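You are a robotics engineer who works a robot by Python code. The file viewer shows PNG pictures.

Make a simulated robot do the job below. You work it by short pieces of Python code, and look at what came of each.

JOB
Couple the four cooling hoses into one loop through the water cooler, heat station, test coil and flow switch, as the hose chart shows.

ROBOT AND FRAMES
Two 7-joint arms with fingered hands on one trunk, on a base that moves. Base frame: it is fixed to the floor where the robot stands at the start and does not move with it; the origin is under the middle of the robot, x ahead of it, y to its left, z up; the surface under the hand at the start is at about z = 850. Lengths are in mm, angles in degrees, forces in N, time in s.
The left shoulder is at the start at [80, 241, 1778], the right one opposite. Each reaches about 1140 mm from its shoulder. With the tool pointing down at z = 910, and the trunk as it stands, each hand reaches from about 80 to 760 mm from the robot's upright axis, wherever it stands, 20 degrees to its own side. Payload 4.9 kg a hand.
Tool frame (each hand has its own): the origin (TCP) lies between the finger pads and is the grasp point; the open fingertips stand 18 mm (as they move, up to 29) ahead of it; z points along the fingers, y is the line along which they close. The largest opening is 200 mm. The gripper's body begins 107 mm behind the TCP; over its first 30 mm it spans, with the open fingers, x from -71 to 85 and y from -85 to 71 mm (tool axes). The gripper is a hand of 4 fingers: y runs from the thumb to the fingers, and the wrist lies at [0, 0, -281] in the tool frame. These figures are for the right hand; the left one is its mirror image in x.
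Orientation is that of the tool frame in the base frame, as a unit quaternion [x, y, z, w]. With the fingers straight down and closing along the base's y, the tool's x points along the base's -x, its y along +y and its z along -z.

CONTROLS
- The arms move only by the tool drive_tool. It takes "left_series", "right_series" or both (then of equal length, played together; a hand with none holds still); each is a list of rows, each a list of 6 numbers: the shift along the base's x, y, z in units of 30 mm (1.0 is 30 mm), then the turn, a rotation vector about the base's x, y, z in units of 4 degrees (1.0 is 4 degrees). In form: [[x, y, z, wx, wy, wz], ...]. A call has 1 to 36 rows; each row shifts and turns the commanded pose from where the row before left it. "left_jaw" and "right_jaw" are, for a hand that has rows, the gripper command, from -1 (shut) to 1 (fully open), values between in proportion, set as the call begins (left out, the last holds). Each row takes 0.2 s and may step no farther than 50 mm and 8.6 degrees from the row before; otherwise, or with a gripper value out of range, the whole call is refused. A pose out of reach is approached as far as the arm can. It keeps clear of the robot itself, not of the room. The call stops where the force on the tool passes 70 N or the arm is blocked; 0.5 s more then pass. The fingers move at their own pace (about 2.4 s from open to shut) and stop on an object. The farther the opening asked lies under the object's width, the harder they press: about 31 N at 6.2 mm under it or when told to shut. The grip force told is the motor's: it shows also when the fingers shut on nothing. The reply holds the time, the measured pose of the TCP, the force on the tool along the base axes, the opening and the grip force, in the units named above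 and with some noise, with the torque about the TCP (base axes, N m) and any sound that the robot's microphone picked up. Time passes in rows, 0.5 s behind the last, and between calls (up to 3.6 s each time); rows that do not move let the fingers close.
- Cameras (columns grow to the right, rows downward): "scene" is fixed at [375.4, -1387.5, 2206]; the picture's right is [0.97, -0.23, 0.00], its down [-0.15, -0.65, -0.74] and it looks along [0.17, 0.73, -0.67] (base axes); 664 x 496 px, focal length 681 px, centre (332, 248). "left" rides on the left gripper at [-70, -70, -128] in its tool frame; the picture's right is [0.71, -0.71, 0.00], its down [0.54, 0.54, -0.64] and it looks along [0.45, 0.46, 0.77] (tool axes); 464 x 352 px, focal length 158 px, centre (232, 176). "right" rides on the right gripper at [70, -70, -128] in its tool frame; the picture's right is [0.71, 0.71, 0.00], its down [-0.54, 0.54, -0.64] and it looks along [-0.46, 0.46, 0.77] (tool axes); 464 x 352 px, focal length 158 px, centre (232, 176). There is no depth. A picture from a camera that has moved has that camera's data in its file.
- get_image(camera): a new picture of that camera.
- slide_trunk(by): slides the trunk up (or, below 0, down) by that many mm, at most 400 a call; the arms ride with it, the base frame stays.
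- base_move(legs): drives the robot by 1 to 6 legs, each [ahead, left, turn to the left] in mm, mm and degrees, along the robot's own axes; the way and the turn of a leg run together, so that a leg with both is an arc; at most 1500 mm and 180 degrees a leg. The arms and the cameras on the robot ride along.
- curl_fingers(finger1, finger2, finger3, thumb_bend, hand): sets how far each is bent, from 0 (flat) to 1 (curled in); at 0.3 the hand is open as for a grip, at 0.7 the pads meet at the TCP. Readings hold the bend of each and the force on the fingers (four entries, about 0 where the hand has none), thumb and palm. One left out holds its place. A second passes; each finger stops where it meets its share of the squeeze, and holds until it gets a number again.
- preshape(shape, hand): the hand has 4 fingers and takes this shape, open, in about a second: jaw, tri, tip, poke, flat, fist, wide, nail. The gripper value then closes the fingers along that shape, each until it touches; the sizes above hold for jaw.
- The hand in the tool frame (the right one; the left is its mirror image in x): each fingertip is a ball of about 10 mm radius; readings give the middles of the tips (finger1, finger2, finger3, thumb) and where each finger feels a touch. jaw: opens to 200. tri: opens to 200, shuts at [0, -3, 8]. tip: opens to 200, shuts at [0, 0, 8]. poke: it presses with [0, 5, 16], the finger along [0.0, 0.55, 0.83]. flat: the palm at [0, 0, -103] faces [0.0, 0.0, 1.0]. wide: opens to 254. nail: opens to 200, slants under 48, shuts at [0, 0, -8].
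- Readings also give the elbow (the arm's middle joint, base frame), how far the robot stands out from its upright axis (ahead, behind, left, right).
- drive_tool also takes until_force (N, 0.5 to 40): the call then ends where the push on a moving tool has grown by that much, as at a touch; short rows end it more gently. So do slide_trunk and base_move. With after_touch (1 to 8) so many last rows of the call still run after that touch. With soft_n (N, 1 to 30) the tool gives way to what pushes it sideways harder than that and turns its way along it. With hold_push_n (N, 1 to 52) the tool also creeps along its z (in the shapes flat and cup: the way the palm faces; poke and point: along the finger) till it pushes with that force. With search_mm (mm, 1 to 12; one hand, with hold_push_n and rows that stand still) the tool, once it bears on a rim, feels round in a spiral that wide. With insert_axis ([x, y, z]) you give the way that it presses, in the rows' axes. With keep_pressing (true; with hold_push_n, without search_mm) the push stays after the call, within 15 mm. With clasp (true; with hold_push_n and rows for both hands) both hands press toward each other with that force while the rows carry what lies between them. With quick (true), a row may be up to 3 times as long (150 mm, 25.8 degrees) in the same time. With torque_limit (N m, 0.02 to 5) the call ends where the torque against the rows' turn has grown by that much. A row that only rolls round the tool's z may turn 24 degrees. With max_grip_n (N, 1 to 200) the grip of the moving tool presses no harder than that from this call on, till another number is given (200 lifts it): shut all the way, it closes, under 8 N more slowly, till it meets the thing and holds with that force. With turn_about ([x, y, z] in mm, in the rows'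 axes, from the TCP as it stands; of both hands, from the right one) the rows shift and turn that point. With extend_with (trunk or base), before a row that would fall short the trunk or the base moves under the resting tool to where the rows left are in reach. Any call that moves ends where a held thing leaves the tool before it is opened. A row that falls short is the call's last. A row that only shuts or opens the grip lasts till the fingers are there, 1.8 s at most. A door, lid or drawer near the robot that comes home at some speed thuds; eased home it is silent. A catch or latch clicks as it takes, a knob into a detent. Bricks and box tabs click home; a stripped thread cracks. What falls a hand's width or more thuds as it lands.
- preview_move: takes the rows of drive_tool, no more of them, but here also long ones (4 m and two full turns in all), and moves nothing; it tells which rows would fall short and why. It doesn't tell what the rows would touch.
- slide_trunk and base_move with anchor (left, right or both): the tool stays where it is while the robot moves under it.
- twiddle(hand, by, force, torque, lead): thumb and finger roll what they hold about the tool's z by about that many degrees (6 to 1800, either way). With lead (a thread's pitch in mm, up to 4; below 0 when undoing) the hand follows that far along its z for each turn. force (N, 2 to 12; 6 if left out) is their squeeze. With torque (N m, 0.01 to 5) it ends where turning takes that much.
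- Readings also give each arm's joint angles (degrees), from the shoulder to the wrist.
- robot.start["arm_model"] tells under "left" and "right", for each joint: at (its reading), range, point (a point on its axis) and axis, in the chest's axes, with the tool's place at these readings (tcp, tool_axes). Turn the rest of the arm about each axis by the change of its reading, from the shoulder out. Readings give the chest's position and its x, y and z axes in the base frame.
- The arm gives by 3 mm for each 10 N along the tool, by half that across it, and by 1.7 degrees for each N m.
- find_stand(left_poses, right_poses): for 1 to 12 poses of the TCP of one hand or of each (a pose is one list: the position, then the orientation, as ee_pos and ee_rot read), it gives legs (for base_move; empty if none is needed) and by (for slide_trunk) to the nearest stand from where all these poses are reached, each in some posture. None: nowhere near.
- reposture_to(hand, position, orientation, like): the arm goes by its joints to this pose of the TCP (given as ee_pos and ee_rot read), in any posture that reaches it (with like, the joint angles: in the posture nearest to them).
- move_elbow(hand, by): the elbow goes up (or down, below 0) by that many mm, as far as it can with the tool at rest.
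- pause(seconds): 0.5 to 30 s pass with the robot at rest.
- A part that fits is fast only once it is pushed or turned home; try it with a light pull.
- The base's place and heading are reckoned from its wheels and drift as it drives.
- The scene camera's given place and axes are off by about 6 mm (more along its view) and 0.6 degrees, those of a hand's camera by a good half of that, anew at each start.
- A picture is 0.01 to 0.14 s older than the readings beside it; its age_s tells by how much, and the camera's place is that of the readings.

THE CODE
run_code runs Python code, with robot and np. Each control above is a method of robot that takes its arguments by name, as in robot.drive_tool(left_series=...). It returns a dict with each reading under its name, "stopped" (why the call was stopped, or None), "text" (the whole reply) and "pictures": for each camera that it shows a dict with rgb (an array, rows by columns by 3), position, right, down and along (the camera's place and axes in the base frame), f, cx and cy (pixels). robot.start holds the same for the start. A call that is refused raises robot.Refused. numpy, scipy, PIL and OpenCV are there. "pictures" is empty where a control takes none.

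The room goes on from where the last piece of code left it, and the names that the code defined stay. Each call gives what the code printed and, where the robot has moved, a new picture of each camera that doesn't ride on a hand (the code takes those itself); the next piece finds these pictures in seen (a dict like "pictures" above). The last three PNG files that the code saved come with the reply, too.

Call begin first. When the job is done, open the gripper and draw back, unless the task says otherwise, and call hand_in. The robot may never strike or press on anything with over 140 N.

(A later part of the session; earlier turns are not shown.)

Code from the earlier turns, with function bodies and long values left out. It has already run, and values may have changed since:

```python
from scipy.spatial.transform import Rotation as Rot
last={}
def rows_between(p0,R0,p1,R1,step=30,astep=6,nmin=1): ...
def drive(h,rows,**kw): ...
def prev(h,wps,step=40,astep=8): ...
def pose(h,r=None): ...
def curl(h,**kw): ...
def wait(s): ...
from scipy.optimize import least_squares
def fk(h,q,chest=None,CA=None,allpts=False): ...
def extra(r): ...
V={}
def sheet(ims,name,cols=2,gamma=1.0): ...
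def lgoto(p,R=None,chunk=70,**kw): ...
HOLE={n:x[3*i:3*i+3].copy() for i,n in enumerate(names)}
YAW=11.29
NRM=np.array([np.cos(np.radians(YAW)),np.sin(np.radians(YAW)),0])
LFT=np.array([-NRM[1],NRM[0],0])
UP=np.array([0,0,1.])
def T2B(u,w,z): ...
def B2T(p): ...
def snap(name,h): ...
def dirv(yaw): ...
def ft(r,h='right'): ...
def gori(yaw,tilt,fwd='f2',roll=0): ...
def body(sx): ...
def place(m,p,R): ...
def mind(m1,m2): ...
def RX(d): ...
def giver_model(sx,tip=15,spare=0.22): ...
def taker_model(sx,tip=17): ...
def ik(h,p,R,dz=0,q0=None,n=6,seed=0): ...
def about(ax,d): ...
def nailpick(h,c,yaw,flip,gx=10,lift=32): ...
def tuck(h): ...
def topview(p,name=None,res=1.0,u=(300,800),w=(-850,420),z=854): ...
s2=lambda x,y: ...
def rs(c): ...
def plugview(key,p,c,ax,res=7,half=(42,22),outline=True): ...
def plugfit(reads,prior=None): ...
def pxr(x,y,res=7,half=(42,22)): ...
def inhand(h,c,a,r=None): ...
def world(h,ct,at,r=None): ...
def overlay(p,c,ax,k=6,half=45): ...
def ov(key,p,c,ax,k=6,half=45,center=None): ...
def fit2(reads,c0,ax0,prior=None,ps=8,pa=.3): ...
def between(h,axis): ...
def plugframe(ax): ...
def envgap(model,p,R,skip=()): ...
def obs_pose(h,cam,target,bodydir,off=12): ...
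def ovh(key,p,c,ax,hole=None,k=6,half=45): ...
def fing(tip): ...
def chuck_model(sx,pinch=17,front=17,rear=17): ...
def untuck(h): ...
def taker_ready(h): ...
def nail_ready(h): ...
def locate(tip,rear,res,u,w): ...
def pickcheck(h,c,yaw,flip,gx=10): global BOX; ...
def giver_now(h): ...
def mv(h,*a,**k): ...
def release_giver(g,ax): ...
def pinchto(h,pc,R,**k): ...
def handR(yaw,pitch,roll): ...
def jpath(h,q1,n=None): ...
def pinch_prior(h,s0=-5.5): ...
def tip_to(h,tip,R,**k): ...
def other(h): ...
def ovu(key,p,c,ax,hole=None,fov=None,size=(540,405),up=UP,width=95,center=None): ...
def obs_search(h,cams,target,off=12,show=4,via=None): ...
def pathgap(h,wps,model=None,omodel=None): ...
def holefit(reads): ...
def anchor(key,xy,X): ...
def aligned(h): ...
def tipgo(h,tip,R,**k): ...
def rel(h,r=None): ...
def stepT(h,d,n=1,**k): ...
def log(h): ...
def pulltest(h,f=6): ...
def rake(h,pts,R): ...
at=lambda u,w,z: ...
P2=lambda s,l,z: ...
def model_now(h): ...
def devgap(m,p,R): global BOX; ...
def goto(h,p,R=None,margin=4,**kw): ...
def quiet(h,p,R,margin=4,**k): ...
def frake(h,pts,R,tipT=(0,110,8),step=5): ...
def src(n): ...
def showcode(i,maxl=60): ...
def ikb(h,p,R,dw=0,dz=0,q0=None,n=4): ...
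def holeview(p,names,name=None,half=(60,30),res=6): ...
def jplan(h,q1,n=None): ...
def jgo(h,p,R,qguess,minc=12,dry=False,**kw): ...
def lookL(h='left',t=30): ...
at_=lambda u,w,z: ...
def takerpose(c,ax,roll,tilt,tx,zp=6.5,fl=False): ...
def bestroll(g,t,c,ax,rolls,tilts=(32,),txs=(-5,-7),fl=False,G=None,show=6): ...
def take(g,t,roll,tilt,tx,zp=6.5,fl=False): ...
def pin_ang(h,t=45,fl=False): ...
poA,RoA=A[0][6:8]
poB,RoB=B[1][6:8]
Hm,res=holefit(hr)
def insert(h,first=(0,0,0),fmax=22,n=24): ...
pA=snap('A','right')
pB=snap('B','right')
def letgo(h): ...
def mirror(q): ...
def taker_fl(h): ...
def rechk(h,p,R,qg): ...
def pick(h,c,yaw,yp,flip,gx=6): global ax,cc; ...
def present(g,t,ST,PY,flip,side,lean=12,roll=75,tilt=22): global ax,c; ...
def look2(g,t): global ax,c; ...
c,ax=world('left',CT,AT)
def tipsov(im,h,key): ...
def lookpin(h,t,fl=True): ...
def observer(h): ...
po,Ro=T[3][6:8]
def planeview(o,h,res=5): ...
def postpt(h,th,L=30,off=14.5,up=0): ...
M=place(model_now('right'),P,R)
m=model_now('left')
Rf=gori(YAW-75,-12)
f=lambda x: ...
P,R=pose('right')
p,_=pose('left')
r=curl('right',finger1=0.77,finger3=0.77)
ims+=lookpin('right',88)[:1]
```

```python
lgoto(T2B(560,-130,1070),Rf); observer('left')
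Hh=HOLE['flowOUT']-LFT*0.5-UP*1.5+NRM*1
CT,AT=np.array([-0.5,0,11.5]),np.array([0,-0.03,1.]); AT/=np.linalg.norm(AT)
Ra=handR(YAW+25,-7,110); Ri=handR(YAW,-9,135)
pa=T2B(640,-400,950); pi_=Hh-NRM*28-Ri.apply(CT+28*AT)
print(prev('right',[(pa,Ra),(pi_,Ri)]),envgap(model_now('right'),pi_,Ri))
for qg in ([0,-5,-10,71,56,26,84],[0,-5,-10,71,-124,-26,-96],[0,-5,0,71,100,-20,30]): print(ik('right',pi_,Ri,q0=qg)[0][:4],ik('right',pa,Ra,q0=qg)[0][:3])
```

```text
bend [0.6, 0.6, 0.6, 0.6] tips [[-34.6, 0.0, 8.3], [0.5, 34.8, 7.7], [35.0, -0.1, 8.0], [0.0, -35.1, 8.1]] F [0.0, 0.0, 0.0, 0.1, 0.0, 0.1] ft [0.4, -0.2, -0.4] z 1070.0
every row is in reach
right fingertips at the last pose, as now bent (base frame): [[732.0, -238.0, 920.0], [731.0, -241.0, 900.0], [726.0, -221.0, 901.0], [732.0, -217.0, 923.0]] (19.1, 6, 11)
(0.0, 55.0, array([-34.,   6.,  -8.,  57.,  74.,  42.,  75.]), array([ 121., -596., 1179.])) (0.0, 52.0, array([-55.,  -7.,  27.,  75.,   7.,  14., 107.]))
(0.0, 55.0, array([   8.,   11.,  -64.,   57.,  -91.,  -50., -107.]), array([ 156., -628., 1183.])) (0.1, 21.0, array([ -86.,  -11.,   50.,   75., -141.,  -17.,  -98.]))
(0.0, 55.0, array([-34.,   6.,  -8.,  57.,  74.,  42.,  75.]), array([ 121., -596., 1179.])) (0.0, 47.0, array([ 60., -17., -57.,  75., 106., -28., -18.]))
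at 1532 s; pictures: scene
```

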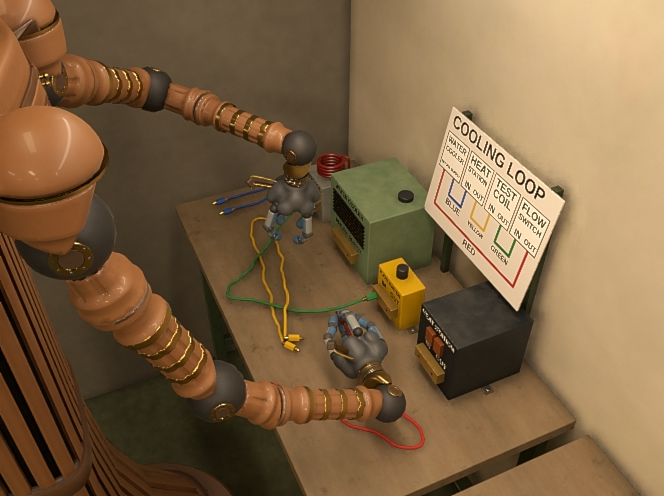

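```python
pa=T2B(620,-400,955)
r=goto('right',pa,Ra,step=10,astep=4); ft(r,'right'); print(r['right_joint angles'])
q=np.array(r['right_joint angles'])
pb=pi_-NRM*35+UP*25-LFT*10
qg=q.copy(); qg[4:]=[75,30,70]
jgo('right',pb,Ri,qg)
r=goto('right',pi_-NRM*10+UP*6,Ri,step=8); r=goto('right',pi_,Ri,step=5,until_force=4); ft(r,'right'); print(r['right_joint angles'],r['right_touch'])
B=obs_search('left',[Hh-NRM*75+LFT*50+UP*265,Hh-NRM*60+LFT*70+UP*250],Hh-NRM*25,show=3)
A=obs_search('left',[Hh-NRM*70+LFT*190+UP*170,Hh-NRM*70+LFT*190+UP*130,Hh-NRM*90+LFT*230+UP*130],Hh-NRM*25,show=6)
```

```text
bend [0.7, 0.67, 0.69, 0.69] tips [[11.9, 1.1, 6.4], [0.8, 16.9, 8.2], [-13.7, 1.3, 7.3], [0.0, -16.9, 9.9]] F [8.5, 8.7, 9.5, 0.0, 11.6, 0.1] ft [0.3, 0.3, -0.6] z 954.4
[4.0, -10.3, -20.5, 79.0, 146.1, -16.1, -42.0]
target (0.0, 66.0, array([-10.,  -0., -32.,  69.,  79.,  42.,  67.]), array([  75., -622., 1171.]))
gaps (-12.0, 3, 11) 145.7 zmin 865.0
Traceback (most recent call last):
  File "code183", line 6, in <module>
    jgo('right',pb,Ri,qg)
    ~~~^^^^^^^^^^^^^^^^^^
  File "code131", line 6, in jgo
    if g[0]<minc or d<minc or o[0]>2: raise RuntimeError('joint path not clear')
                                      ^^^^^^^^^^^^^^^^^^^^^^^^^^^^^^^^^^^^^^^^^^
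RuntimeError: joint path not clear
at 1536 s; pictures: scene
```

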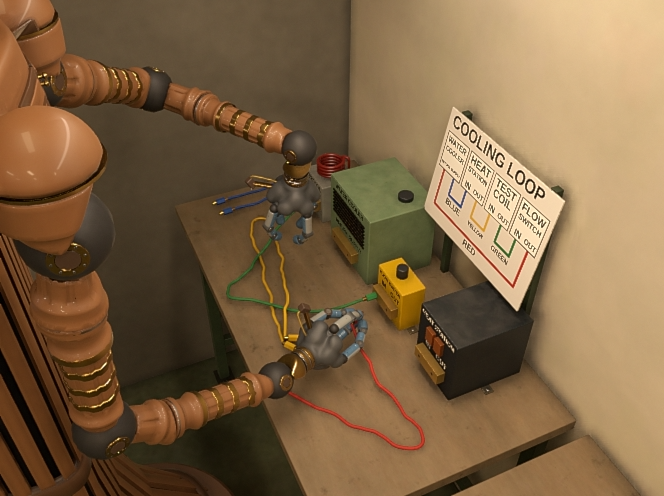

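```python
def crossj6(h,p=None,to=12,dry=False):
    q=np.array(last[h+'_joint angles']); q1=q.copy(); q1[5]=-np.sign(q[5])*to
    P,R=pose(h); p=P if p is None else p
    a0,R0=fk(h,q); best=None
    # pose with the same pinch place whose wrist is bent the other way
    chest=np.array(last['chest position']); CA=np.array(last['chest axes']).T
    def f(x):
        qq=np.r_[x,q1[4:]]; a,_=fk(h,qq,chest,CA); return np.r_[a-a0-(p-P),(x-q[:4])*.05]
    o=least_squares(f,q[:4]); q1[:4]=o.x
    ps=jplan(h,q1); m=model_now(h); g=min(envgap(m,a,A) for a,A in ps); print(np.round(q1),B2T(ps[-1][1].apply([0,0,1])),g)
    if dry or g[0]<12: return
    rows=[]
    for (a,A),(b,B) in zip(ps[:-1],ps[1:]): rows+=rows_between(a,A,b,B,30,7)
    r=drive(h,rows); print(r[h+'_joint angles'],B2T(r[h+'_ee_pos'])); return r
crossj6('right',to=18)
print(prev('right',[(pb,Ri),(pi_,Ri)]))
```

```text
[  1. -11. -25.  91. 146.  18. -42.] [ 0.89  0.22 -0.41] (47.7, 3, 11)
[-9.2, -10.4, -17.1, 91.5, 143.0, 19.0, -36.8] [ 620.18 -399.04  954.2 ]
every row is in reach
right fingertips at the last pose, as now bent (base frame): [[731.0, -238.0, 920.0], [731.0, -242.0, 901.0], [726.0, -221.0, 901.0], [732.0, -217.0, 923.0]]
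at 1538 s; pictures: scene
```

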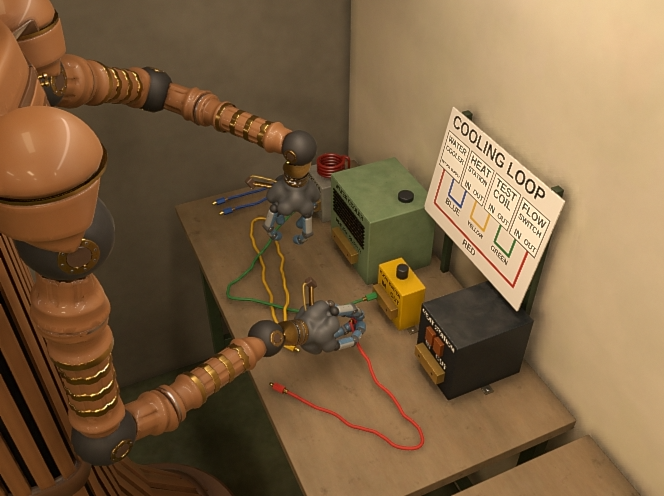

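```python
r=goto('right',pb,Ri,step=8,astep=3); print(r['right_joint angles'])
r=goto('right',pi_-NRM*10+UP*6,Ri,step=8); r=goto('right',pi_,Ri,step=5,until_force=4); ft(r,'right'); print(r['right_joint angles'],r['right_touch'])
B=obs_search('left',[Hh-NRM*75+LFT*50+UP*280,Hh-NRM*60+LFT*70+UP*265],Hh-NRM*25,show=4)
A=obs_search('left',[Hh-NRM*70+LFT*190+UP*170,Hh-NRM*70+LFT*190+UP*130,Hh-NRM*90+LFT*230+UP*130],Hh-NRM*25,show=6)
topview(snap('s','scene'),'b.png',1.0)
```

```text
[-1.0, -1.8, -39.7, 70.6, 78.1, 40.7, 66.8]
  bend [0.7, 0.67, 0.69, 0.69] tips [[12.1, -0.2, 4.6], [2.5, 16.0, 8.2], [-13.7, 1.3, 7.3], [0.0, -16.9, 9.9]] F [9.1, 7.5, 10.4, 0.1, 10.2, 0.0] ft [0.4, 0.1, -0.4] z 913.5
[-5.2, 6.9, -42.5, 58.6, 81.2, 45.7, 73.4] [[7.3, 0.6, 5.1], [-1.0, 10.8, 8.2], [-10.9, 0.6, 6.8], [-1.6, -10.3, 10.9]]
984 (True, array([ 656.3 , -315.93, 1187.9 ]), 300, 28.7, 102.5) [ 741.43 -373.88 1063.09]
969 (True, array([ 656.3 , -315.93, 1187.9 ]), 330, 32.4, 86.7) [ 716.12 -399.96 1063.23]
966 (True, array([ 671.3 , -295.93, 1172.9 ]), 330, 20.8, 84.1) [ 724.59 -390.52 1052.92]
964 (True, array([ 656.3 , -315.93, 1187.9 ]), 270, 19.9, 105.2) [ 750.7  -339.03 1058.52]
928 (True, array([ 661.3 , -175.93, 1077.9 ]), 0, 21.7, 39.8) [ 686.64 -329.74 1034.5 ]
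922 (True, array([ 641.3 , -135.93, 1037.9 ]), 0, 30.2, 40.5) [ 676.13 -293.72 1029.37]
906 (True, array([ 661.3 , -175.93, 1077.9 ]), 30, 45.7, 20.8) [ 652.07 -328.02 1023.42]
903 (True, array([ 641.3 , -135.93, 1037.9 ]), 30, 55.1, 28.6) [ 642.04 -296.39 1017.06]
839 (True, array([ 661.3 , -175.93, 1077.9 ]), 150, 37.4, 34.1) [ 652.07 -246.92  932.78]
832 (True, array([ 641.3 , -135.93, 1037.9 ]), 120, 23.1, 33.4) [ 617.08 -254.54  930.53]
at 1544 s; pictures: scene, b.png
```

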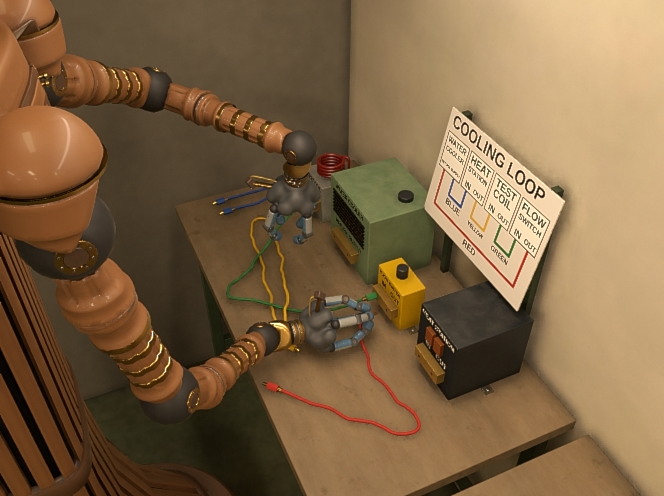

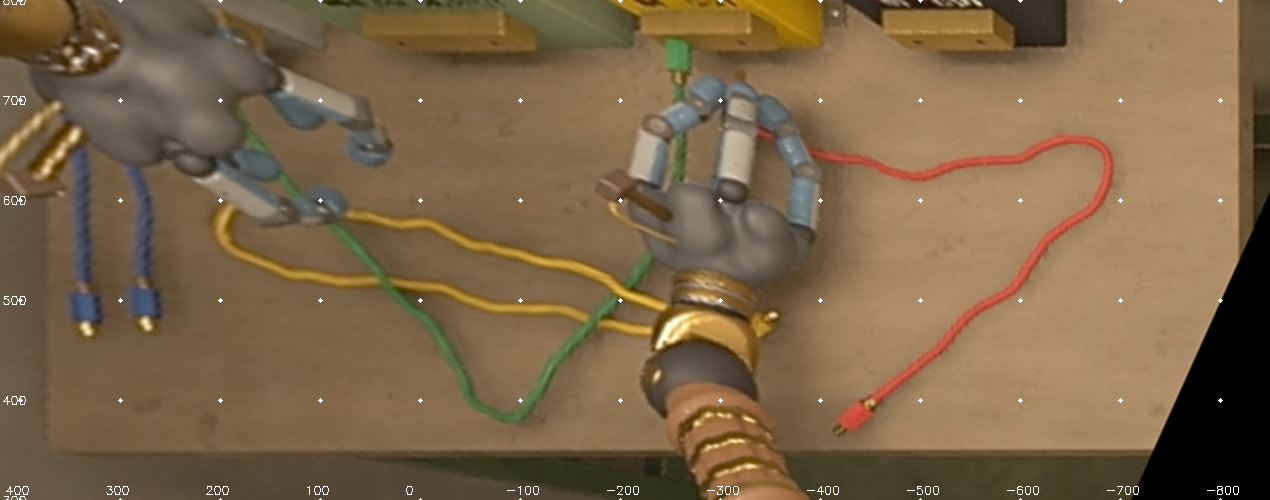

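```python
def views(o,h,A_,B_,Hh):
    global poA,RoA,poB,RoB,pA,pB,c,ax,viaAB
    poA,RoA=A_[6:8]; poB,RoB=B_[6:8]; side=np.sign((poA-Hh)@LFT+1e-6) if False else (1 if o=='left' else -1)
    M=place(model_now(h),*pose(h))
    wA=poA+LFT*60*side+UP*40-NRM*40
    Rm=Rot.from_rotvec((RoB*RoA.inv()).as_rotvec()/2)*RoA; viaAB=((poA+poB)/2+UP*25-NRM*10+LFT*15*side,Rm)
    g=pathgap(o,[(wA,RoA),(poA,RoA),viaAB,(poB,RoB)],None,M); pv=prev(o,[(wA,RoA),(poA,RoA),viaAB,(poB,RoB)]); print(g,pv[:150])
    if g[0][0]<12 or g[1]<12 or not pv.startswith('every'): return False
    mv(o,wA,RoA); r=mv(o,poA,RoA,step=15,until_force=5); wait(.5); pA=snap('A',o)
    mv(o,*viaAB,step=15); r=mv(o,poB,RoB,step=15,until_force=5); wait(.5); pB=snap('B',o)
    c,ax=world(h,CT,AT)
    sheet([ovu('A',pA,c,ax,Hh,width=110),ovu('B',pB,c,ax,Hh,up=NRM,width=120,center=Hh-NRM*35),ovu('L',snap('b',h),c,ax,Hh,center=c+ax*8)],'a.png',2); ft(last,h); return True
print(views('left','right',A[0],B[1],Hh))
```

```text
((21.7, 11, 1), 39.3) every row is in reach
left fingertips at the last pose, as now bent (base frame): [[747.0, -251.0, 1053.0], [780.0, -287.0, 1055.0], [817.0, -254.0, 1
  bend [0.7, 0.67, 0.69, 0.69] tips [[12.1, -0.2, 4.6], [2.5, 16.0, 8.2], [-13.7, 1.3, 7.3], [0.0, -16.9, 9.9]] F [9.1, 7.8, 10.8, 0.1, 10.2, 0.1] ft [0.2, 0.1, 0.2] z 913.3
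True
at 1559 s; pictures: scene, a.png
```

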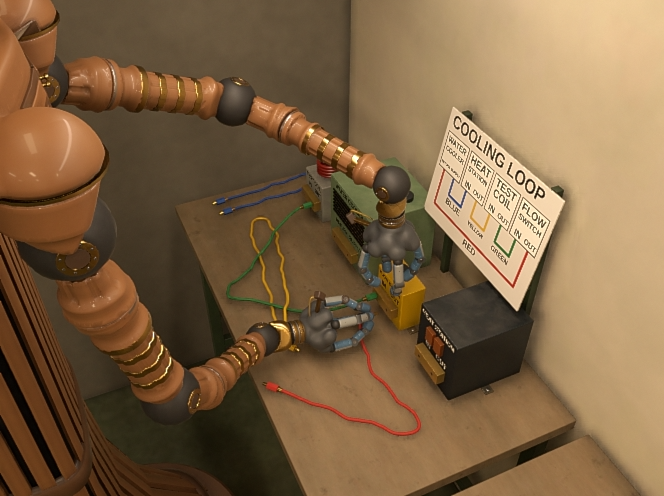

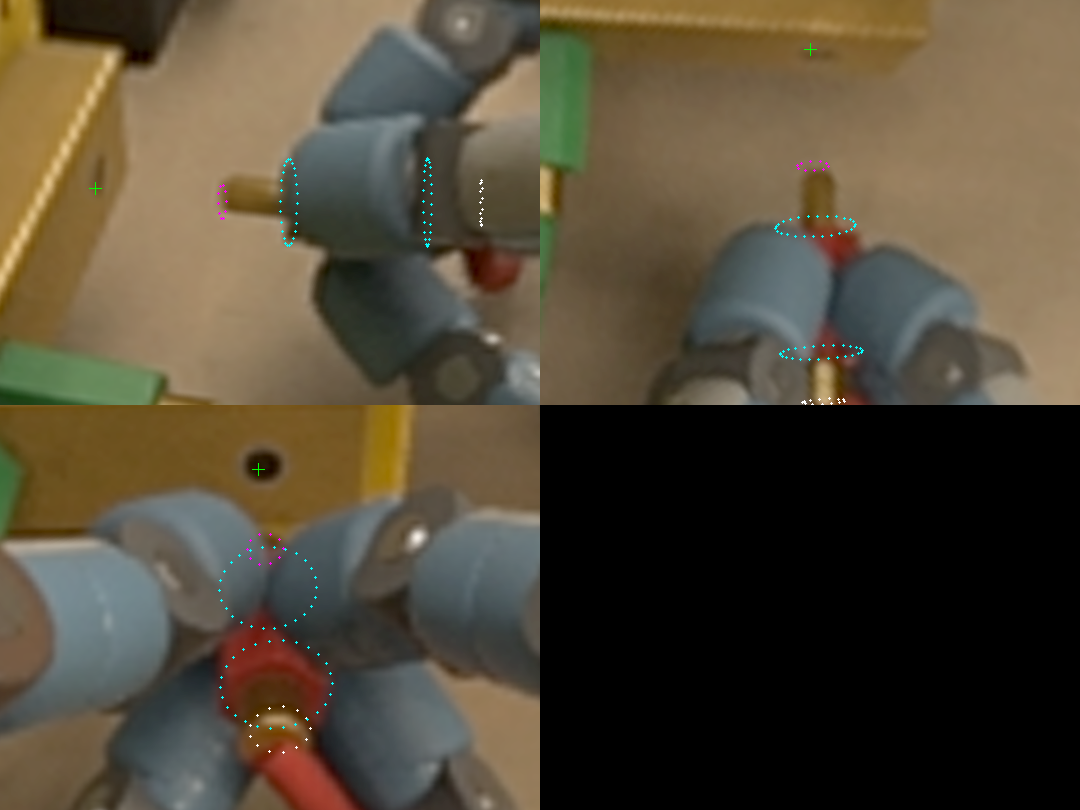

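```python
def align_fit(h,hr,reads,name):
    global Hm,c,ax,CT,AT,Ri
    Hm,res=holefit(hr); print('hole',B2T(Hm)-B2T(HOLE[name]),res)
    for k in hr: anchor(k,hr[k],Hm)
    c,ax=fit2(reads,c,ax)
    print('tip-hole',B2T(c+28*ax)-B2T(Hm),'axis',B2T(ax)); CT,AT=inhand(h,c,ax); print(CT,AT)
    Ri=aligned(h); m=model_now(h); print('z axis',B2T(Ri.apply([0,0,1])),envgap(m,Hm+NRM*14-Ri.apply(CT+28*AT),Ri),envgap(m,Hm-NRM*6-Ri.apply(CT+28*AT),Ri))
    o=other(h); print(mind(place(model_now(o),*pose(o)),place(m,Hm-Ri.apply(CT+28*AT),Ri)))
    sheet([ovu('A2',pA,c,ax,Hm,width=110),ovu('B2',pB,c,ax,Hm,up=NRM,width=120,center=Hm-NRM*35),ovu('L2',V['b'],c,ax,Hm,center=c+ax*8)],'a.png',2)
align_fit('right',{'A':(100,170),'B':(282,55),'L':(263,60)},{'A':[(28,225,192),(None,275,197)],'B':[(28,278,170),(14,280,230),(-14,285,360),(None,286,398)],'L':[(-24.5,279,334),(-14,274,283)]},'flowOUT')
```

```text
hole [-0.52 -2.11  1.45] [array([0.4, 0.4]), array([-0.3, -0.2]), array([ 0.6, -0.5])]
fit [ 734.85 -227.95  911.96] [ 0.97  0.21 -0.11] res [-0.4  0.5  0.7 -0.1 -0.1 -0.  -0.3  0.1  0.2  0.2 -0.2  0.4  0.1 -0.7 -0.1 -0.   0.1  0.   0.1]
tip-hole [-25.94   0.67  -1.83] axis [ 0.99  0.02 -0.11]
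[ 0.11 -0.28 10.55] [ 0.02 -0.05  1.  ]
z axis [ 1.   -0.02 -0.05] (5.0, 11, 5) (7.8, 16, 11)
(np.float64(85.7), 5, 0)
at 1559 s; pictures: a.png
```

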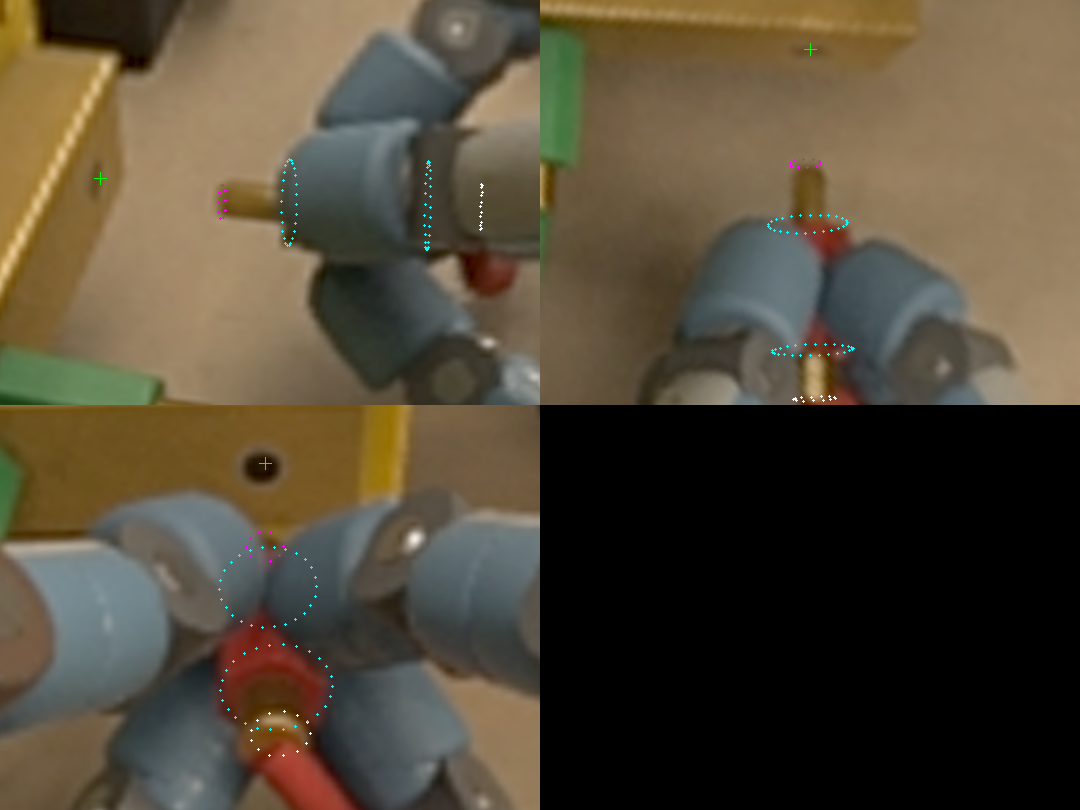

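```python
def near(h,o,extra_pitch=0):
    global Ri,pA,pB,c,ax
    Ri=about(LFT,extra_pitch)*Ri
    r=tipgo(h,Hm-NRM*15,Ri,step=3,astep=1.5,until_force=4); r=tipgo(h,Hm-NRM*4,Ri,step=2,until_force=4); ft(r,h); wait(.5)
    pB=snap('B',o)
    mv(o,*viaAB,step=15); r=mv(o,poA,RoA,step=15,until_force=5); wait(.5); pA=snap('A',o)
    c,ax=world(h,CT,AT); print(rel(h),B2T(ax))
    sheet([ovu('A',pA,c,ax,Hm,width=70,center=Hm-NRM*12),ovu('B',pB,c,ax,Hm,up=NRM,center=Hm-NRM*12,width=70)],'a.png',2)
near('right','left',1.5)
```

```text
bend [0.7, 0.67, 0.69, 0.69] tips [[12.1, -0.2, 4.6], [2.5, 16.0, 8.2], [-13.7, 1.3, 7.3], [0.0, -16.9, 9.9]] F [9.1, 7.7, 10.7, 0.0, 10.0, 0.0] ft [0.1, -0.2, -0.2] z 911.3
[-4.12  0.47 -1.18] [ 1.    0.   -0.02]
at 1568 s; pictures: scene, a.png
```

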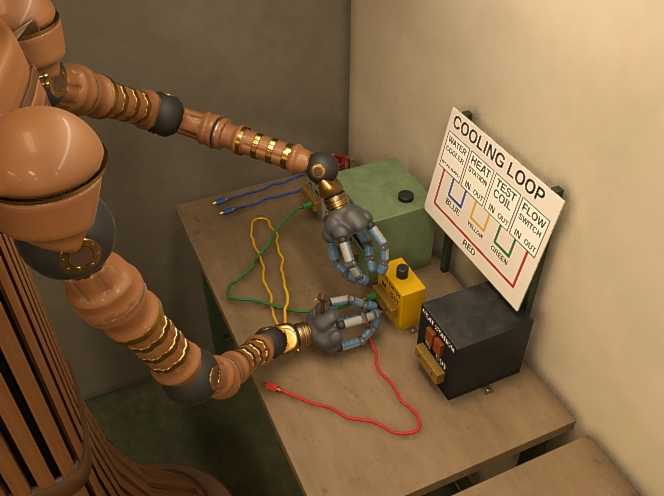

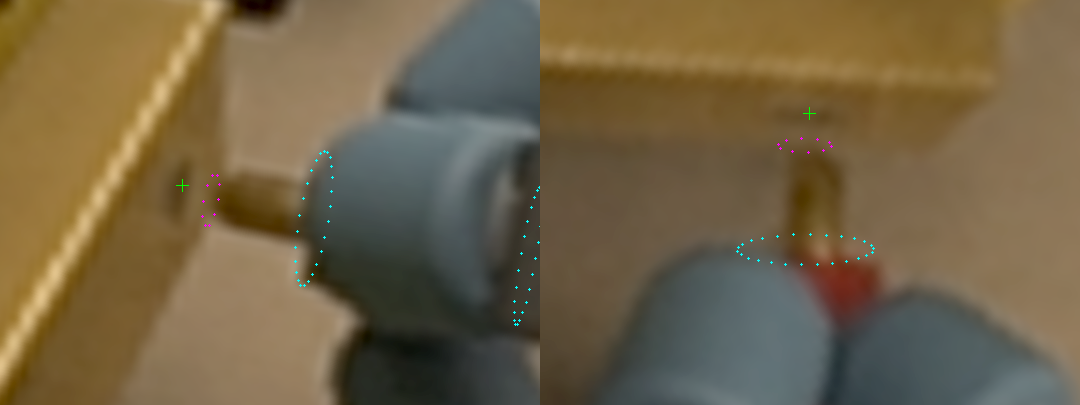

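```python
def insert(h,first=(0,0,0),fmax=23,n=30):
    if any(first): stepT(h,first); log(h)
    snapped=False
    for i in range(n):
        r=stepT(h,(1.5,0,0),2); log(h); F=B2T(r[h+'_ft_force'])
        if 'snap' in r['text']: snapped=True
        if snapped and F[0]<-14: break
        if F[0]<-18 and not snapped:
            r=wait(1); log(h); F=B2T(r[h+'_ft_force'])
            if 'snap' in r['text']: snapped=True; continue
        if F[0]<-fmax or (rel(h)[0]<3 and F[0]<-6) or rel(h)[0]>21: break
    return snapped
sn=insert('right',(0,1.3,1.1)); print(sn); ft(last,'right')
if sn: print('pull',pulltest('right'))
c,ax=world('right',CT,AT)
sheet([ovu('A',snap('A','left'),c,ax,Hm,width=90,center=Hm-NRM*20),ovu('L',snap('b','right'),c,ax,Hm,center=c+ax*4)],'a.png',2)
```

```text
[-4.67  2.31  0.32] F [-0.02 -0.61  1.  ] [9.1, 7.4, 10.7, 0.0, 10.0, 0.0] []
[-2.79  2.14  1.36] F [-0.84 -0.65  0.  ] [9.2, 7.4, 10.7, 0.0, 9.9, 0.0] []
[-2.22  2.33  1.12] F [-0.76 -0.26 -0.3 ] [9.2, 7.4, 10.6, 0.0, 9.8, 0.1] []
[ 0.21  2.76 -0.78] F [-0.14 -0.18  0.7 ] [9.2, 7.5, 10.7, 0.0, 9.9, 0.0] []
[ 0.64  2.88 -1.08] F [-0.8  -0.45 -0.7 ] [9.2, 7.4, 10.7, 0.0, 9.8, 0.0] []
[1.86 2.33 0.52] F [ 0.12 -0.43 -0.2 ] [9.1, 7.5, 10.7, 0.1, 9.8, 0.0] []
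[ 3.78  1.81 -0.11] F [-1.86 -0.14 -0.9 ] [8.4, 7.3, 11.6, 0.0, 9.2, 0.1] []
[ 4.55  2.05 -0.25] F [-1.06 -0.71  1.3 ] [8.8, 7.1, 11.5, 0.0, 9.8, 0.0] []
[ 5.76  2.49 -0.03] F [-4.   -0.12  0.1 ] [8.9, 7.0, 11.7, 0.0, 9.9, 0.0] []
[6.31 2.17 0.27] F [-5.02 -0.12 -0.1 ] [9.1, 6.9, 11.9, 0.0, 10.3, 0.0] []
[6.41 2.18 0.05] F [-6.65 -0.1   0.5 ] [9.5, 6.9, 12.0, 0.0, 10.3, 0.0] []
[ 8.84  3.17 -0.82] F [-5.82 -0.06  1.1 ] [9.3, 6.7, 12.1, 0.1, 10.3, 0.1] []
[ 8.64  2.19 -0.85] F [-8.79  0.43  2.  ] [10.0, 6.8, 12.3, 0.0, 11.2, 0.0] []
[ 8.88  2.34 -0.65] F [-11.18   1.21   0.9 ] [10.4, 7.0, 12.8, 0.0, 11.0, 0.0] []
[ 9.17  2.33 -0.42] F [-13.22   0.7    1.  ] [10.5, 7.1, 13.1, 0.0, 10.8, 0.0] []
[10.64  2.5  -0.75] F [-15.16   1.19   2.  ] [11.3, 6.9, 13.3, 0.0, 11.9, 0.0] []
[11.17  2.6  -0.95] F [-17.49   0.23   3.8 ] [12.4, 7.3, 13.5, 0.1, 12.7, 0.0] []
[9.09 2.4  0.15] F [-19.18   0.97   3.1 ] [12.6, 7.4, 13.6, 0.1, 12.5, 0.0] []
[9.09 2.4  0.25] F [-17.85   0.5    3.4 ] [12.4, 7.4, 13.6, 0.1, 12.4, 0.1] []
[11.7   0.69 -0.09] F [-20.38   0.09   4.8 ] [13.7, 7.7, 13.9, 0.0, 13.5, 0.0] []
[11.8   0.65 -0.04] F [-22.77  -1.17   5.8 ] [14.2, 7.7, 13.7, 0.0, 13.8, 0.0] []
[11.92  0.77 -0.04] F [-23.55  -1.01   4.6 ] [14.1, 8.0, 14.0, 0.0, 13.2, 0.0] []
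[12.45  1.89  0.56] F [-23.16  -1.09   4.6 ] [13.8, 7.9, 14.0, 0.0, 13.2, 0.0] []
False
  bend [0.71, 0.68, 0.69, 0.69] tips [[10.2, 0.1, 4.3], [4.0, 14.7, 8.4], [-15.2, 2.6, 6.9], [0.0, -15.2, 9.3]] F [13.8, 7.9, 14.0, 0.0, 13.2, 0.0] ft [-22.5, -5.6, 4.6] z 912.5
at 1584 s; pictures: scene, a.png
```

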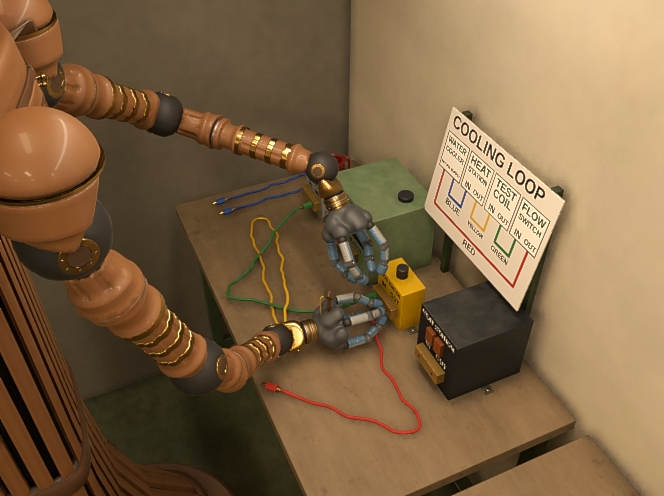

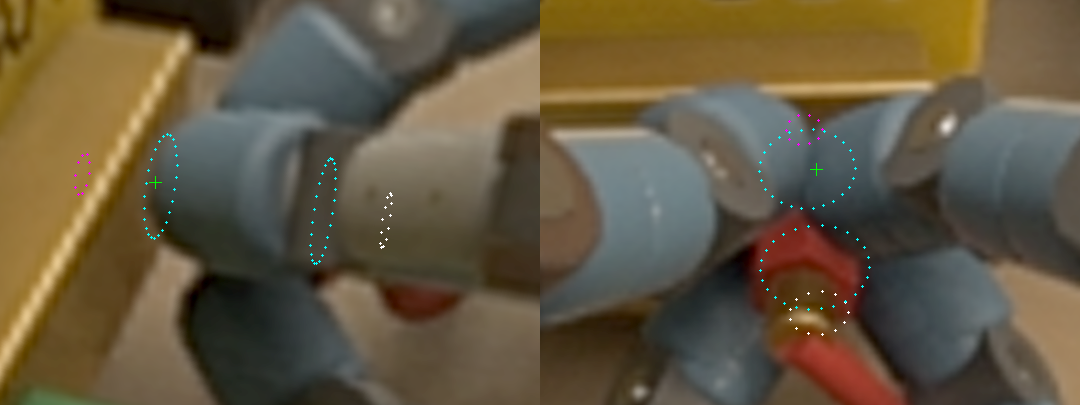

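```python
def push_on(h,fmax=32,n=12):
    for i in range(n):
        F=B2T(last[h+'_ft_force'])
        r=stepT(h,(1.2,np.clip(F[1]*.12,-.5,.5),np.clip(F[2]*.12,-.6,.6)),2); log(h)
        if 'snap' in r['text']: return True
        r=wait(.5)
        if 'snap' in r['text']: log(h); return True
        if B2T(r[h+'_ft_force'])[0]<-fmax or rel(h)[0]>21: log(h); break
    return False
sn=push_on('right'); print(sn); ft(last,'right'); print(last['right_touch'])
c,ax=world('right',CT,AT)
sheet([ovu('A',snap('A','left'),c,ax,Hm,width=90,center=Hm-NRM*20),ovu('L',snap('b','right'),c,ax,Hm,center=c+ax*4)],'a.png',2)
```

```text
[11.66  2.04  0.16] F [-23.79  -0.66   4.1 ] [13.5, 8.0, 14.3, 0.1, 13.3, 0.1] []
[13.8   1.56  0.29] F [-23.49   0.82   5.1 ] [13.2, 8.2, 14.4, 0.1, 13.4, 0.1] []
[14.53  1.11  1.69] F [-23.89  -0.64   4.5 ] [13.0, 8.2, 14.7, 0.0, 13.5, 0.0] []
[16.23  1.95  0.56] F [-23.81  -0.24   4.3 ] [12.7, 8.7, 14.5, 0.0, 13.5, 0.0] []
[17.05  0.94  0.79] F [-24.26  -0.97   1.8 ] [12.6, 9.0, 14.8, 0.0, 13.0, 0.1] []
[18.19  1.57  2.21] F [-25.46   0.19   2.6 ] [12.4, 9.2, 15.0, 0.1, 15.9, 0.0] []
[18.41  1.72  2.4 ] F [-28.2    0.23   3.7 ] [12.7, 9.6, 14.8, 0.0, 19.2, 0.0] []
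[18.53  1.82  2.57] F [-30.93   0.36   3.9 ] [13.1, 10.2, 14.6, 0.0, 22.1, 0.1] []
[18.76  2.    2.72] F [-31.22   0.93   0.8 ] [12.9, 10.6, 15.0, 0.1, 23.7, 0.0] []
[18.76  1.97  2.75] F [-32.26   0.32   2.  ] [13.0, 10.6, 15.0, 0.0, 23.9, 0.0] []
False
  bend [0.71, 0.68, 0.68, 0.69] tips [[10.0, -0.1, 4.5], [4.7, 14.5, 7.5], [-15.4, 3.1, 6.5], [0.1, -13.0, 8.4]] F [13.0, 10.6, 15.0, 0.0, 23.9, 0.0] ft [-31.7, -6.0, 2.0] z 914.7
[[4.7, 1.4, 4.7], [2.2, 9.0, 8.3], [-12.5, 2.3, 7.3], [0.4, -10.5, 12.7]]
at 1594 s; pictures: scene, a.png
```

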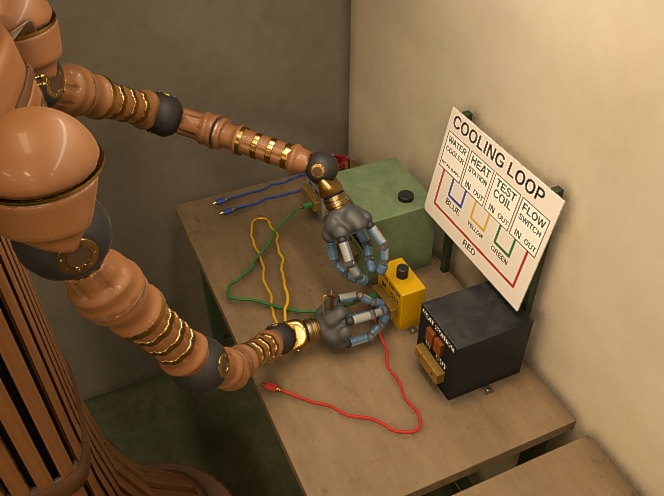

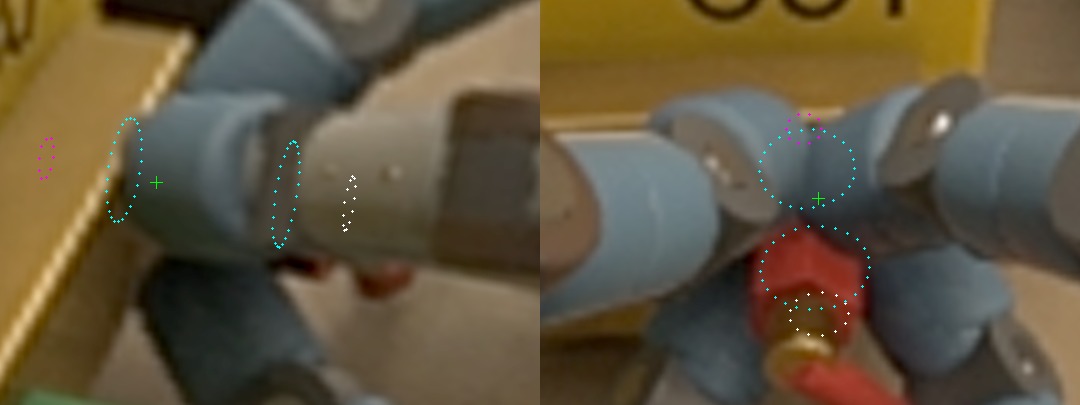

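```python
for i in range(14):
    F=B2T(last['right_ft_force'])[0]
    r=stepT('right',(-2.0 if F<-10 else -1.0,0,0),2); log('right')
    if B2T(r['right_ft_force'])[0]>0.5: break
ft(last,'right'); print(last['right_touch'])
pA=snap('A','left')
mv('left',*viaAB,step=15); r=mv('left',poB,RoB,step=15,until_force=5); wait(.5); pB=snap('B','left')
c,ax=world('right',CT,AT)
sheet([ovu('A',pA,Hm-NRM*14,NRM,Hm,width=90,center=Hm-NRM*25),ovu('B',pB,Hm-NRM*14,NRM,Hm,up=NRM,center=Hm-NRM*22,width=100),ovu('L',snap('b','right'),Hm-NRM*14,NRM,Hm,center=c+ax*0)],'a.png',2)
```

```text
[18.76  1.94  2.68] F [-27.24   0.95   2.  ] [12.6, 10.0, 14.8, 0.1, 21.6, 0.0] []
[18.62  1.79  2.65] F [-21.55   2.37   1.6 ] [12.0, 9.1, 14.6, 0.0, 18.7, 0.0] []
[18.53  1.81  2.65] F [-20.14   1.78   1.3 ] [11.8, 8.9, 14.4, 0.0, 18.2, 0.0] []
[18.39  1.57  2.79] F [-13.65   2.11  -0.9 ] [10.7, 8.1, 14.5, 0.0, 14.4, 0.0] []
[19.68  1.92  2.49] F [-10.32   2.47  -1.2 ] [10.1, 7.5, 14.5, 0.0, 11.5, 0.1] []
[19.47  1.91  2.78] F [-6.61  1.12 -4.3 ] [9.3, 7.1, 14.3, 0.0, 9.1, 0.0] []
[17.47  1.59  3.48] F [-2.1   2.76 -4.2 ] [8.5, 6.7, 14.3, 0.1, 8.2, 0.1] []
[17.56  1.57  3.48] F [-3.32  2.29 -3.3 ] [8.7, 6.7, 14.4, 0.1, 8.3, 0.0] []
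[17.35  1.27  3.41] F [-0.9   2.12 -4.2 ] [8.6, 6.5, 13.9, 0.1, 8.4, 0.1] []
[17.09  1.01  3.71] F [ 1.1   1.41 -4.5 ] [8.2, 6.1, 13.7, 0.0, 8.0, 0.1] []
  bend [0.71, 0.68, 0.68, 0.69] tips [[9.2, -0.2, 3.8], [4.6, 15.9, 8.5], [-17.0, 3.5, 8.1], [0.3, -13.7, 8.7]] F [8.2, 6.1, 13.7, 0.0, 8.0, 0.1] ft [0.8, 1.6, -4.5] z 915.7
[[5.5, 0.7, 4.7], [1.4, 8.9, 8.3], [-11.7, 1.8, 7.4], [-0.9, -7.0, 8.5]]
  goto err [0.71 0.23 4.14] 0.4 ["left joints allow a turn about the tool's z of: [120.0, -260.0]", 'stops so far: 2, the hardest at 89 N']
at 1605 s; pictures: scene, a.png
```

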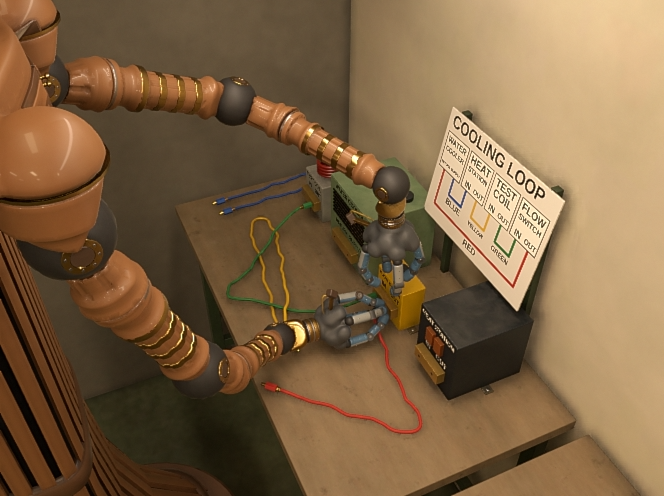

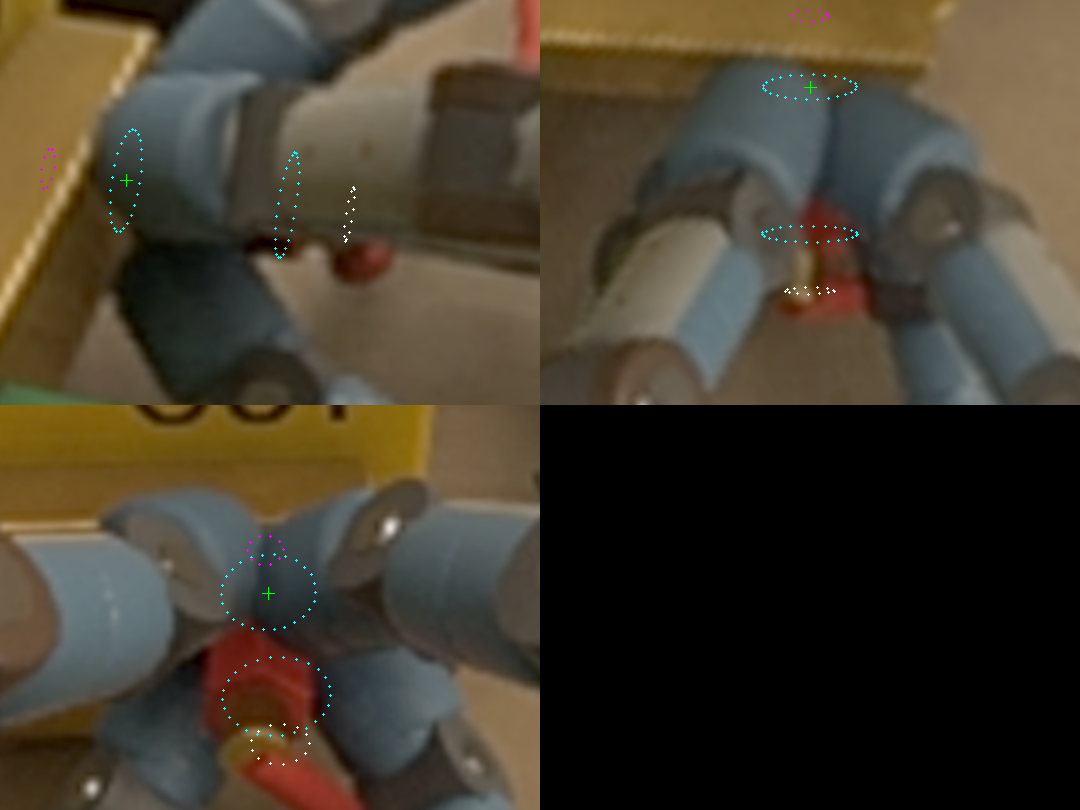

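```python
stepT('right',(0.5,0.4,-1.5),2); log('right')
r=curl('right',finger1=0.665,finger2=0.645,finger3=0.645,thumb_bend=0.655); log('right'); ft(r,'right')
r=stepT('right',(-12,0,0),6,until_force=3); log('right'); wait(.5)
pB=snap('B','left'); c,ax=world('right',CT,AT)
sheet([ovu('B',pB,Hm-NRM*14,NRM,Hm,up=NRM,center=Hm-NRM*22,width=100),ovu('L',snap('b','right'),Hm-NRM*14,NRM,Hm,center=Hm-NRM*20)],'a.png',2)
```

```text
[18.98  0.31  3.11] F [ 0.53  2.14 -1.5 ] [8.7, 6.0, 13.4, 0.1, 9.6, 0.1] []
[17.33  0.26  2.96] F [-0.02 -0.1   2.9 ] [0.1, 0.0, 0.0, 0.1, 0.1, 0.0] []
  bend [0.66, 0.65, 0.64, 0.65] tips [[19.7, -0.9, 8.4], [3.5, 23.1, 6.7], [-24.6, 0.8, 7.6], [0.1, -21.9, 8.0]] F [0.1, 0.0, 0.0, 0.1, 0.1, 0.0] ft [0.0, -0.1, 2.9] z 914.8
[5.82 0.26 4.06] F [ 1.51 -0.1   3.  ] [0.1, 0.0, 0.1, 0.1, 0.0, 0.0] []
at 1609 s; pictures: scene, a.png
```

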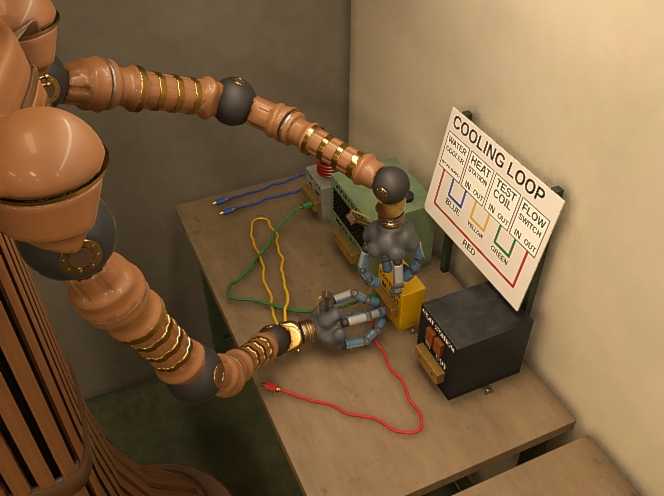

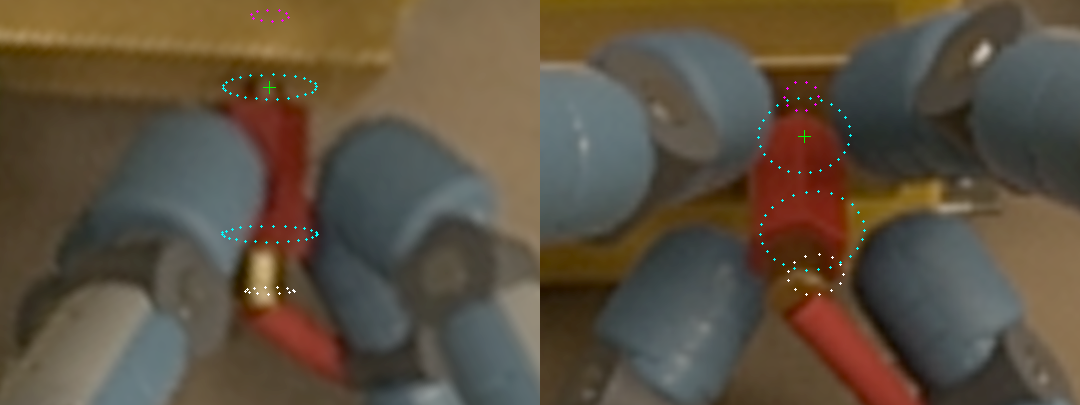

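```python
Rq=handR(YAW,-9,135); pc=Hm-NRM*33+LFT*0.8
r=goto('right',pc-Rq.apply([0,0,8]),Rq,step=2,astep=1,until_force=4); P,R=pose('right'); print(B2T(P+R.apply([0,0,8]))-B2T(Hm),B2T(r['right_ft_force']),r['right_finger forces'])
curl('right',finger1=0.67,finger2=0.67,finger3=0.67,thumb_bend=0.67); ft(last,'right')
r=curl('right',finger1=0.8,finger2=0.8,finger3=0.8,thumb_bend=0.8); r=wait(.5); ft(r,'right'); print(r['right_touch'],extra(r))
CT,AT=inhand('right',Hm-NRM*17.2,NRM); log('right')
pB=snap('B','left')
sheet([ovu('B',pB,Hm-NRM*14,NRM,Hm,up=NRM,center=Hm-NRM*22,width=100),ovu('L',snap('b','right'),Hm-NRM*14,NRM,Hm,center=Hm-NRM*20)],'a.png',2)
```

```text
[-33.15   1.32  -0.61] [ 2.04 -0.51  3.  ] [0.1, 0.1, 0.0, 0.0, 0.0, 0.0]
  bend [0.67, 0.66, 0.67, 0.67] tips [[17.6, -0.4, 8.3], [2.3, 19.8, 8.8], [-17.1, -0.2, 7.2], [-0.4, -17.2, 7.8]] F [0.0, 0.0, 1.8, 0.0, 2.6, 0.0] ft [-0.7, -1.5, 1.5] z 911.1
  bend [0.71, 0.68, 0.68, 0.68] tips [[10.8, -0.1, 3.2], [1.0, 16.6, 7.1], [-16.6, 1.7, 7.0], [0.3, -9.8, 7.3]] F [7.6, 4.8, 7.7, 0.0, 15.1, 0.1] ft [-2.8, 0.0, 5.9] z 913.6
[[6.0, 3.6, 13.1], [-1.0, 10.4, 10.7], [-9.3, 3.5, 6.9], [-2.1, -6.0, 11.5]] ['stops so far: 2, the hardest at 89 N']
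[10.8  0.   0. ] F [-2.75  0.55  5.9 ] [7.6, 4.8, 7.7, 0.0, 15.1, 0.1] []
at 1613 s; pictures: scene, a.png
```

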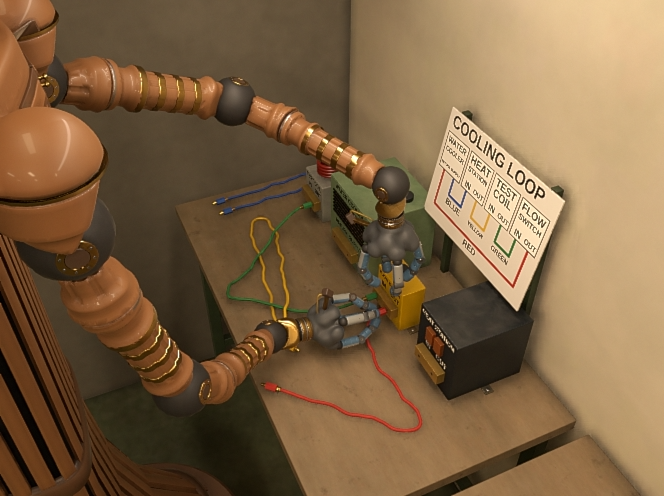

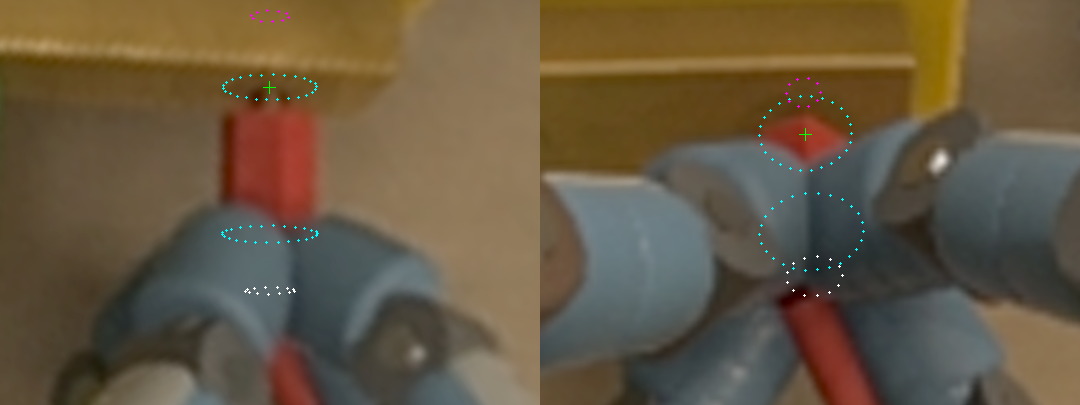

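```python
stepT('right',(0,0,1.5)); log('right')
sn=False
for i in range(24):
    F=B2T(last['right_ft_force'])
    r=stepT('right',(1.5,np.clip(F[1]*.1,-.4,.4),np.clip((F[2]-1)*.1,-.5,.5)),2); log('right')
    if 'snap' in r['text']: sn=True; break
    if B2T(r['right_ft_force'])[0]<-38 or rel('right')[0]>23: break
print(sn); ft(last,'right'); print(last['right_touch'])
sheet([ovu('B',snap('B','left'),Hm-NRM*14,NRM,Hm,up=NRM,center=Hm-NRM*22,width=100),ovu('L',snap('b','right'),Hm-NRM*14,NRM,Hm,center=Hm-NRM*20)],'a.png',2)
```

```text
[10.81 -0.04  0.24] F [-3.77  0.55  4.6 ] [7.0, 5.0, 8.0, 0.0, 14.2, 0.0] []
[10.8  -0.09  0.24] F [-6.61  1.12  4.2 ] [7.7, 5.3, 8.3, 0.0, 14.8, 0.1] []
[11.08 -1.77  0.54] F [-8.59 -0.12  4.9 ] [8.8, 5.7, 8.6, 0.0, 14.9, 0.0] []
[11.15 -1.93  0.84] F [-9.98  0.06  4.  ] [8.1, 6.0, 9.2, 0.0, 14.9, 0.0] []
[11.41 -1.53  1.  ] F [-12.49  -0.26   3.  ] [9.1, 6.7, 9.6, 0.0, 15.2, 0.0] []
[12.34 -0.    1.58] F [-15.96  -0.79   4.4 ] [9.6, 7.3, 10.2, 0.1, 16.5, 0.1] []
[12.44 -0.02  1.58] F [-16.14  -0.65   5.1 ] [9.8, 7.3, 10.2, 0.1, 17.0, 0.0] []
[15.08 -1.53  1.33] F [-12.85   0.53   3.6 ] [7.3, 7.2, 10.2, 0.0, 16.0, 0.0] ['heard: snap']
True
  bend [0.72, 0.68, 0.68, 0.68] tips [[9.7, 0.8, 3.8], [1.0, 16.6, 7.1], [-16.6, 1.7, 7.0], [-0.3, -9.5, 6.5]] F [7.3, 7.2, 10.2, 0.0, 16.0, 0.0] ft [-12.7, -2.0, 3.6] z 915.2
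[[5.6, 2.5, 11.7], [-1.1, 10.9, 10.7], [-9.8, 2.1, 8.2], [-1.8, -4.7, 10.7]]
at 1617 s; pictures: scene, a.png
```

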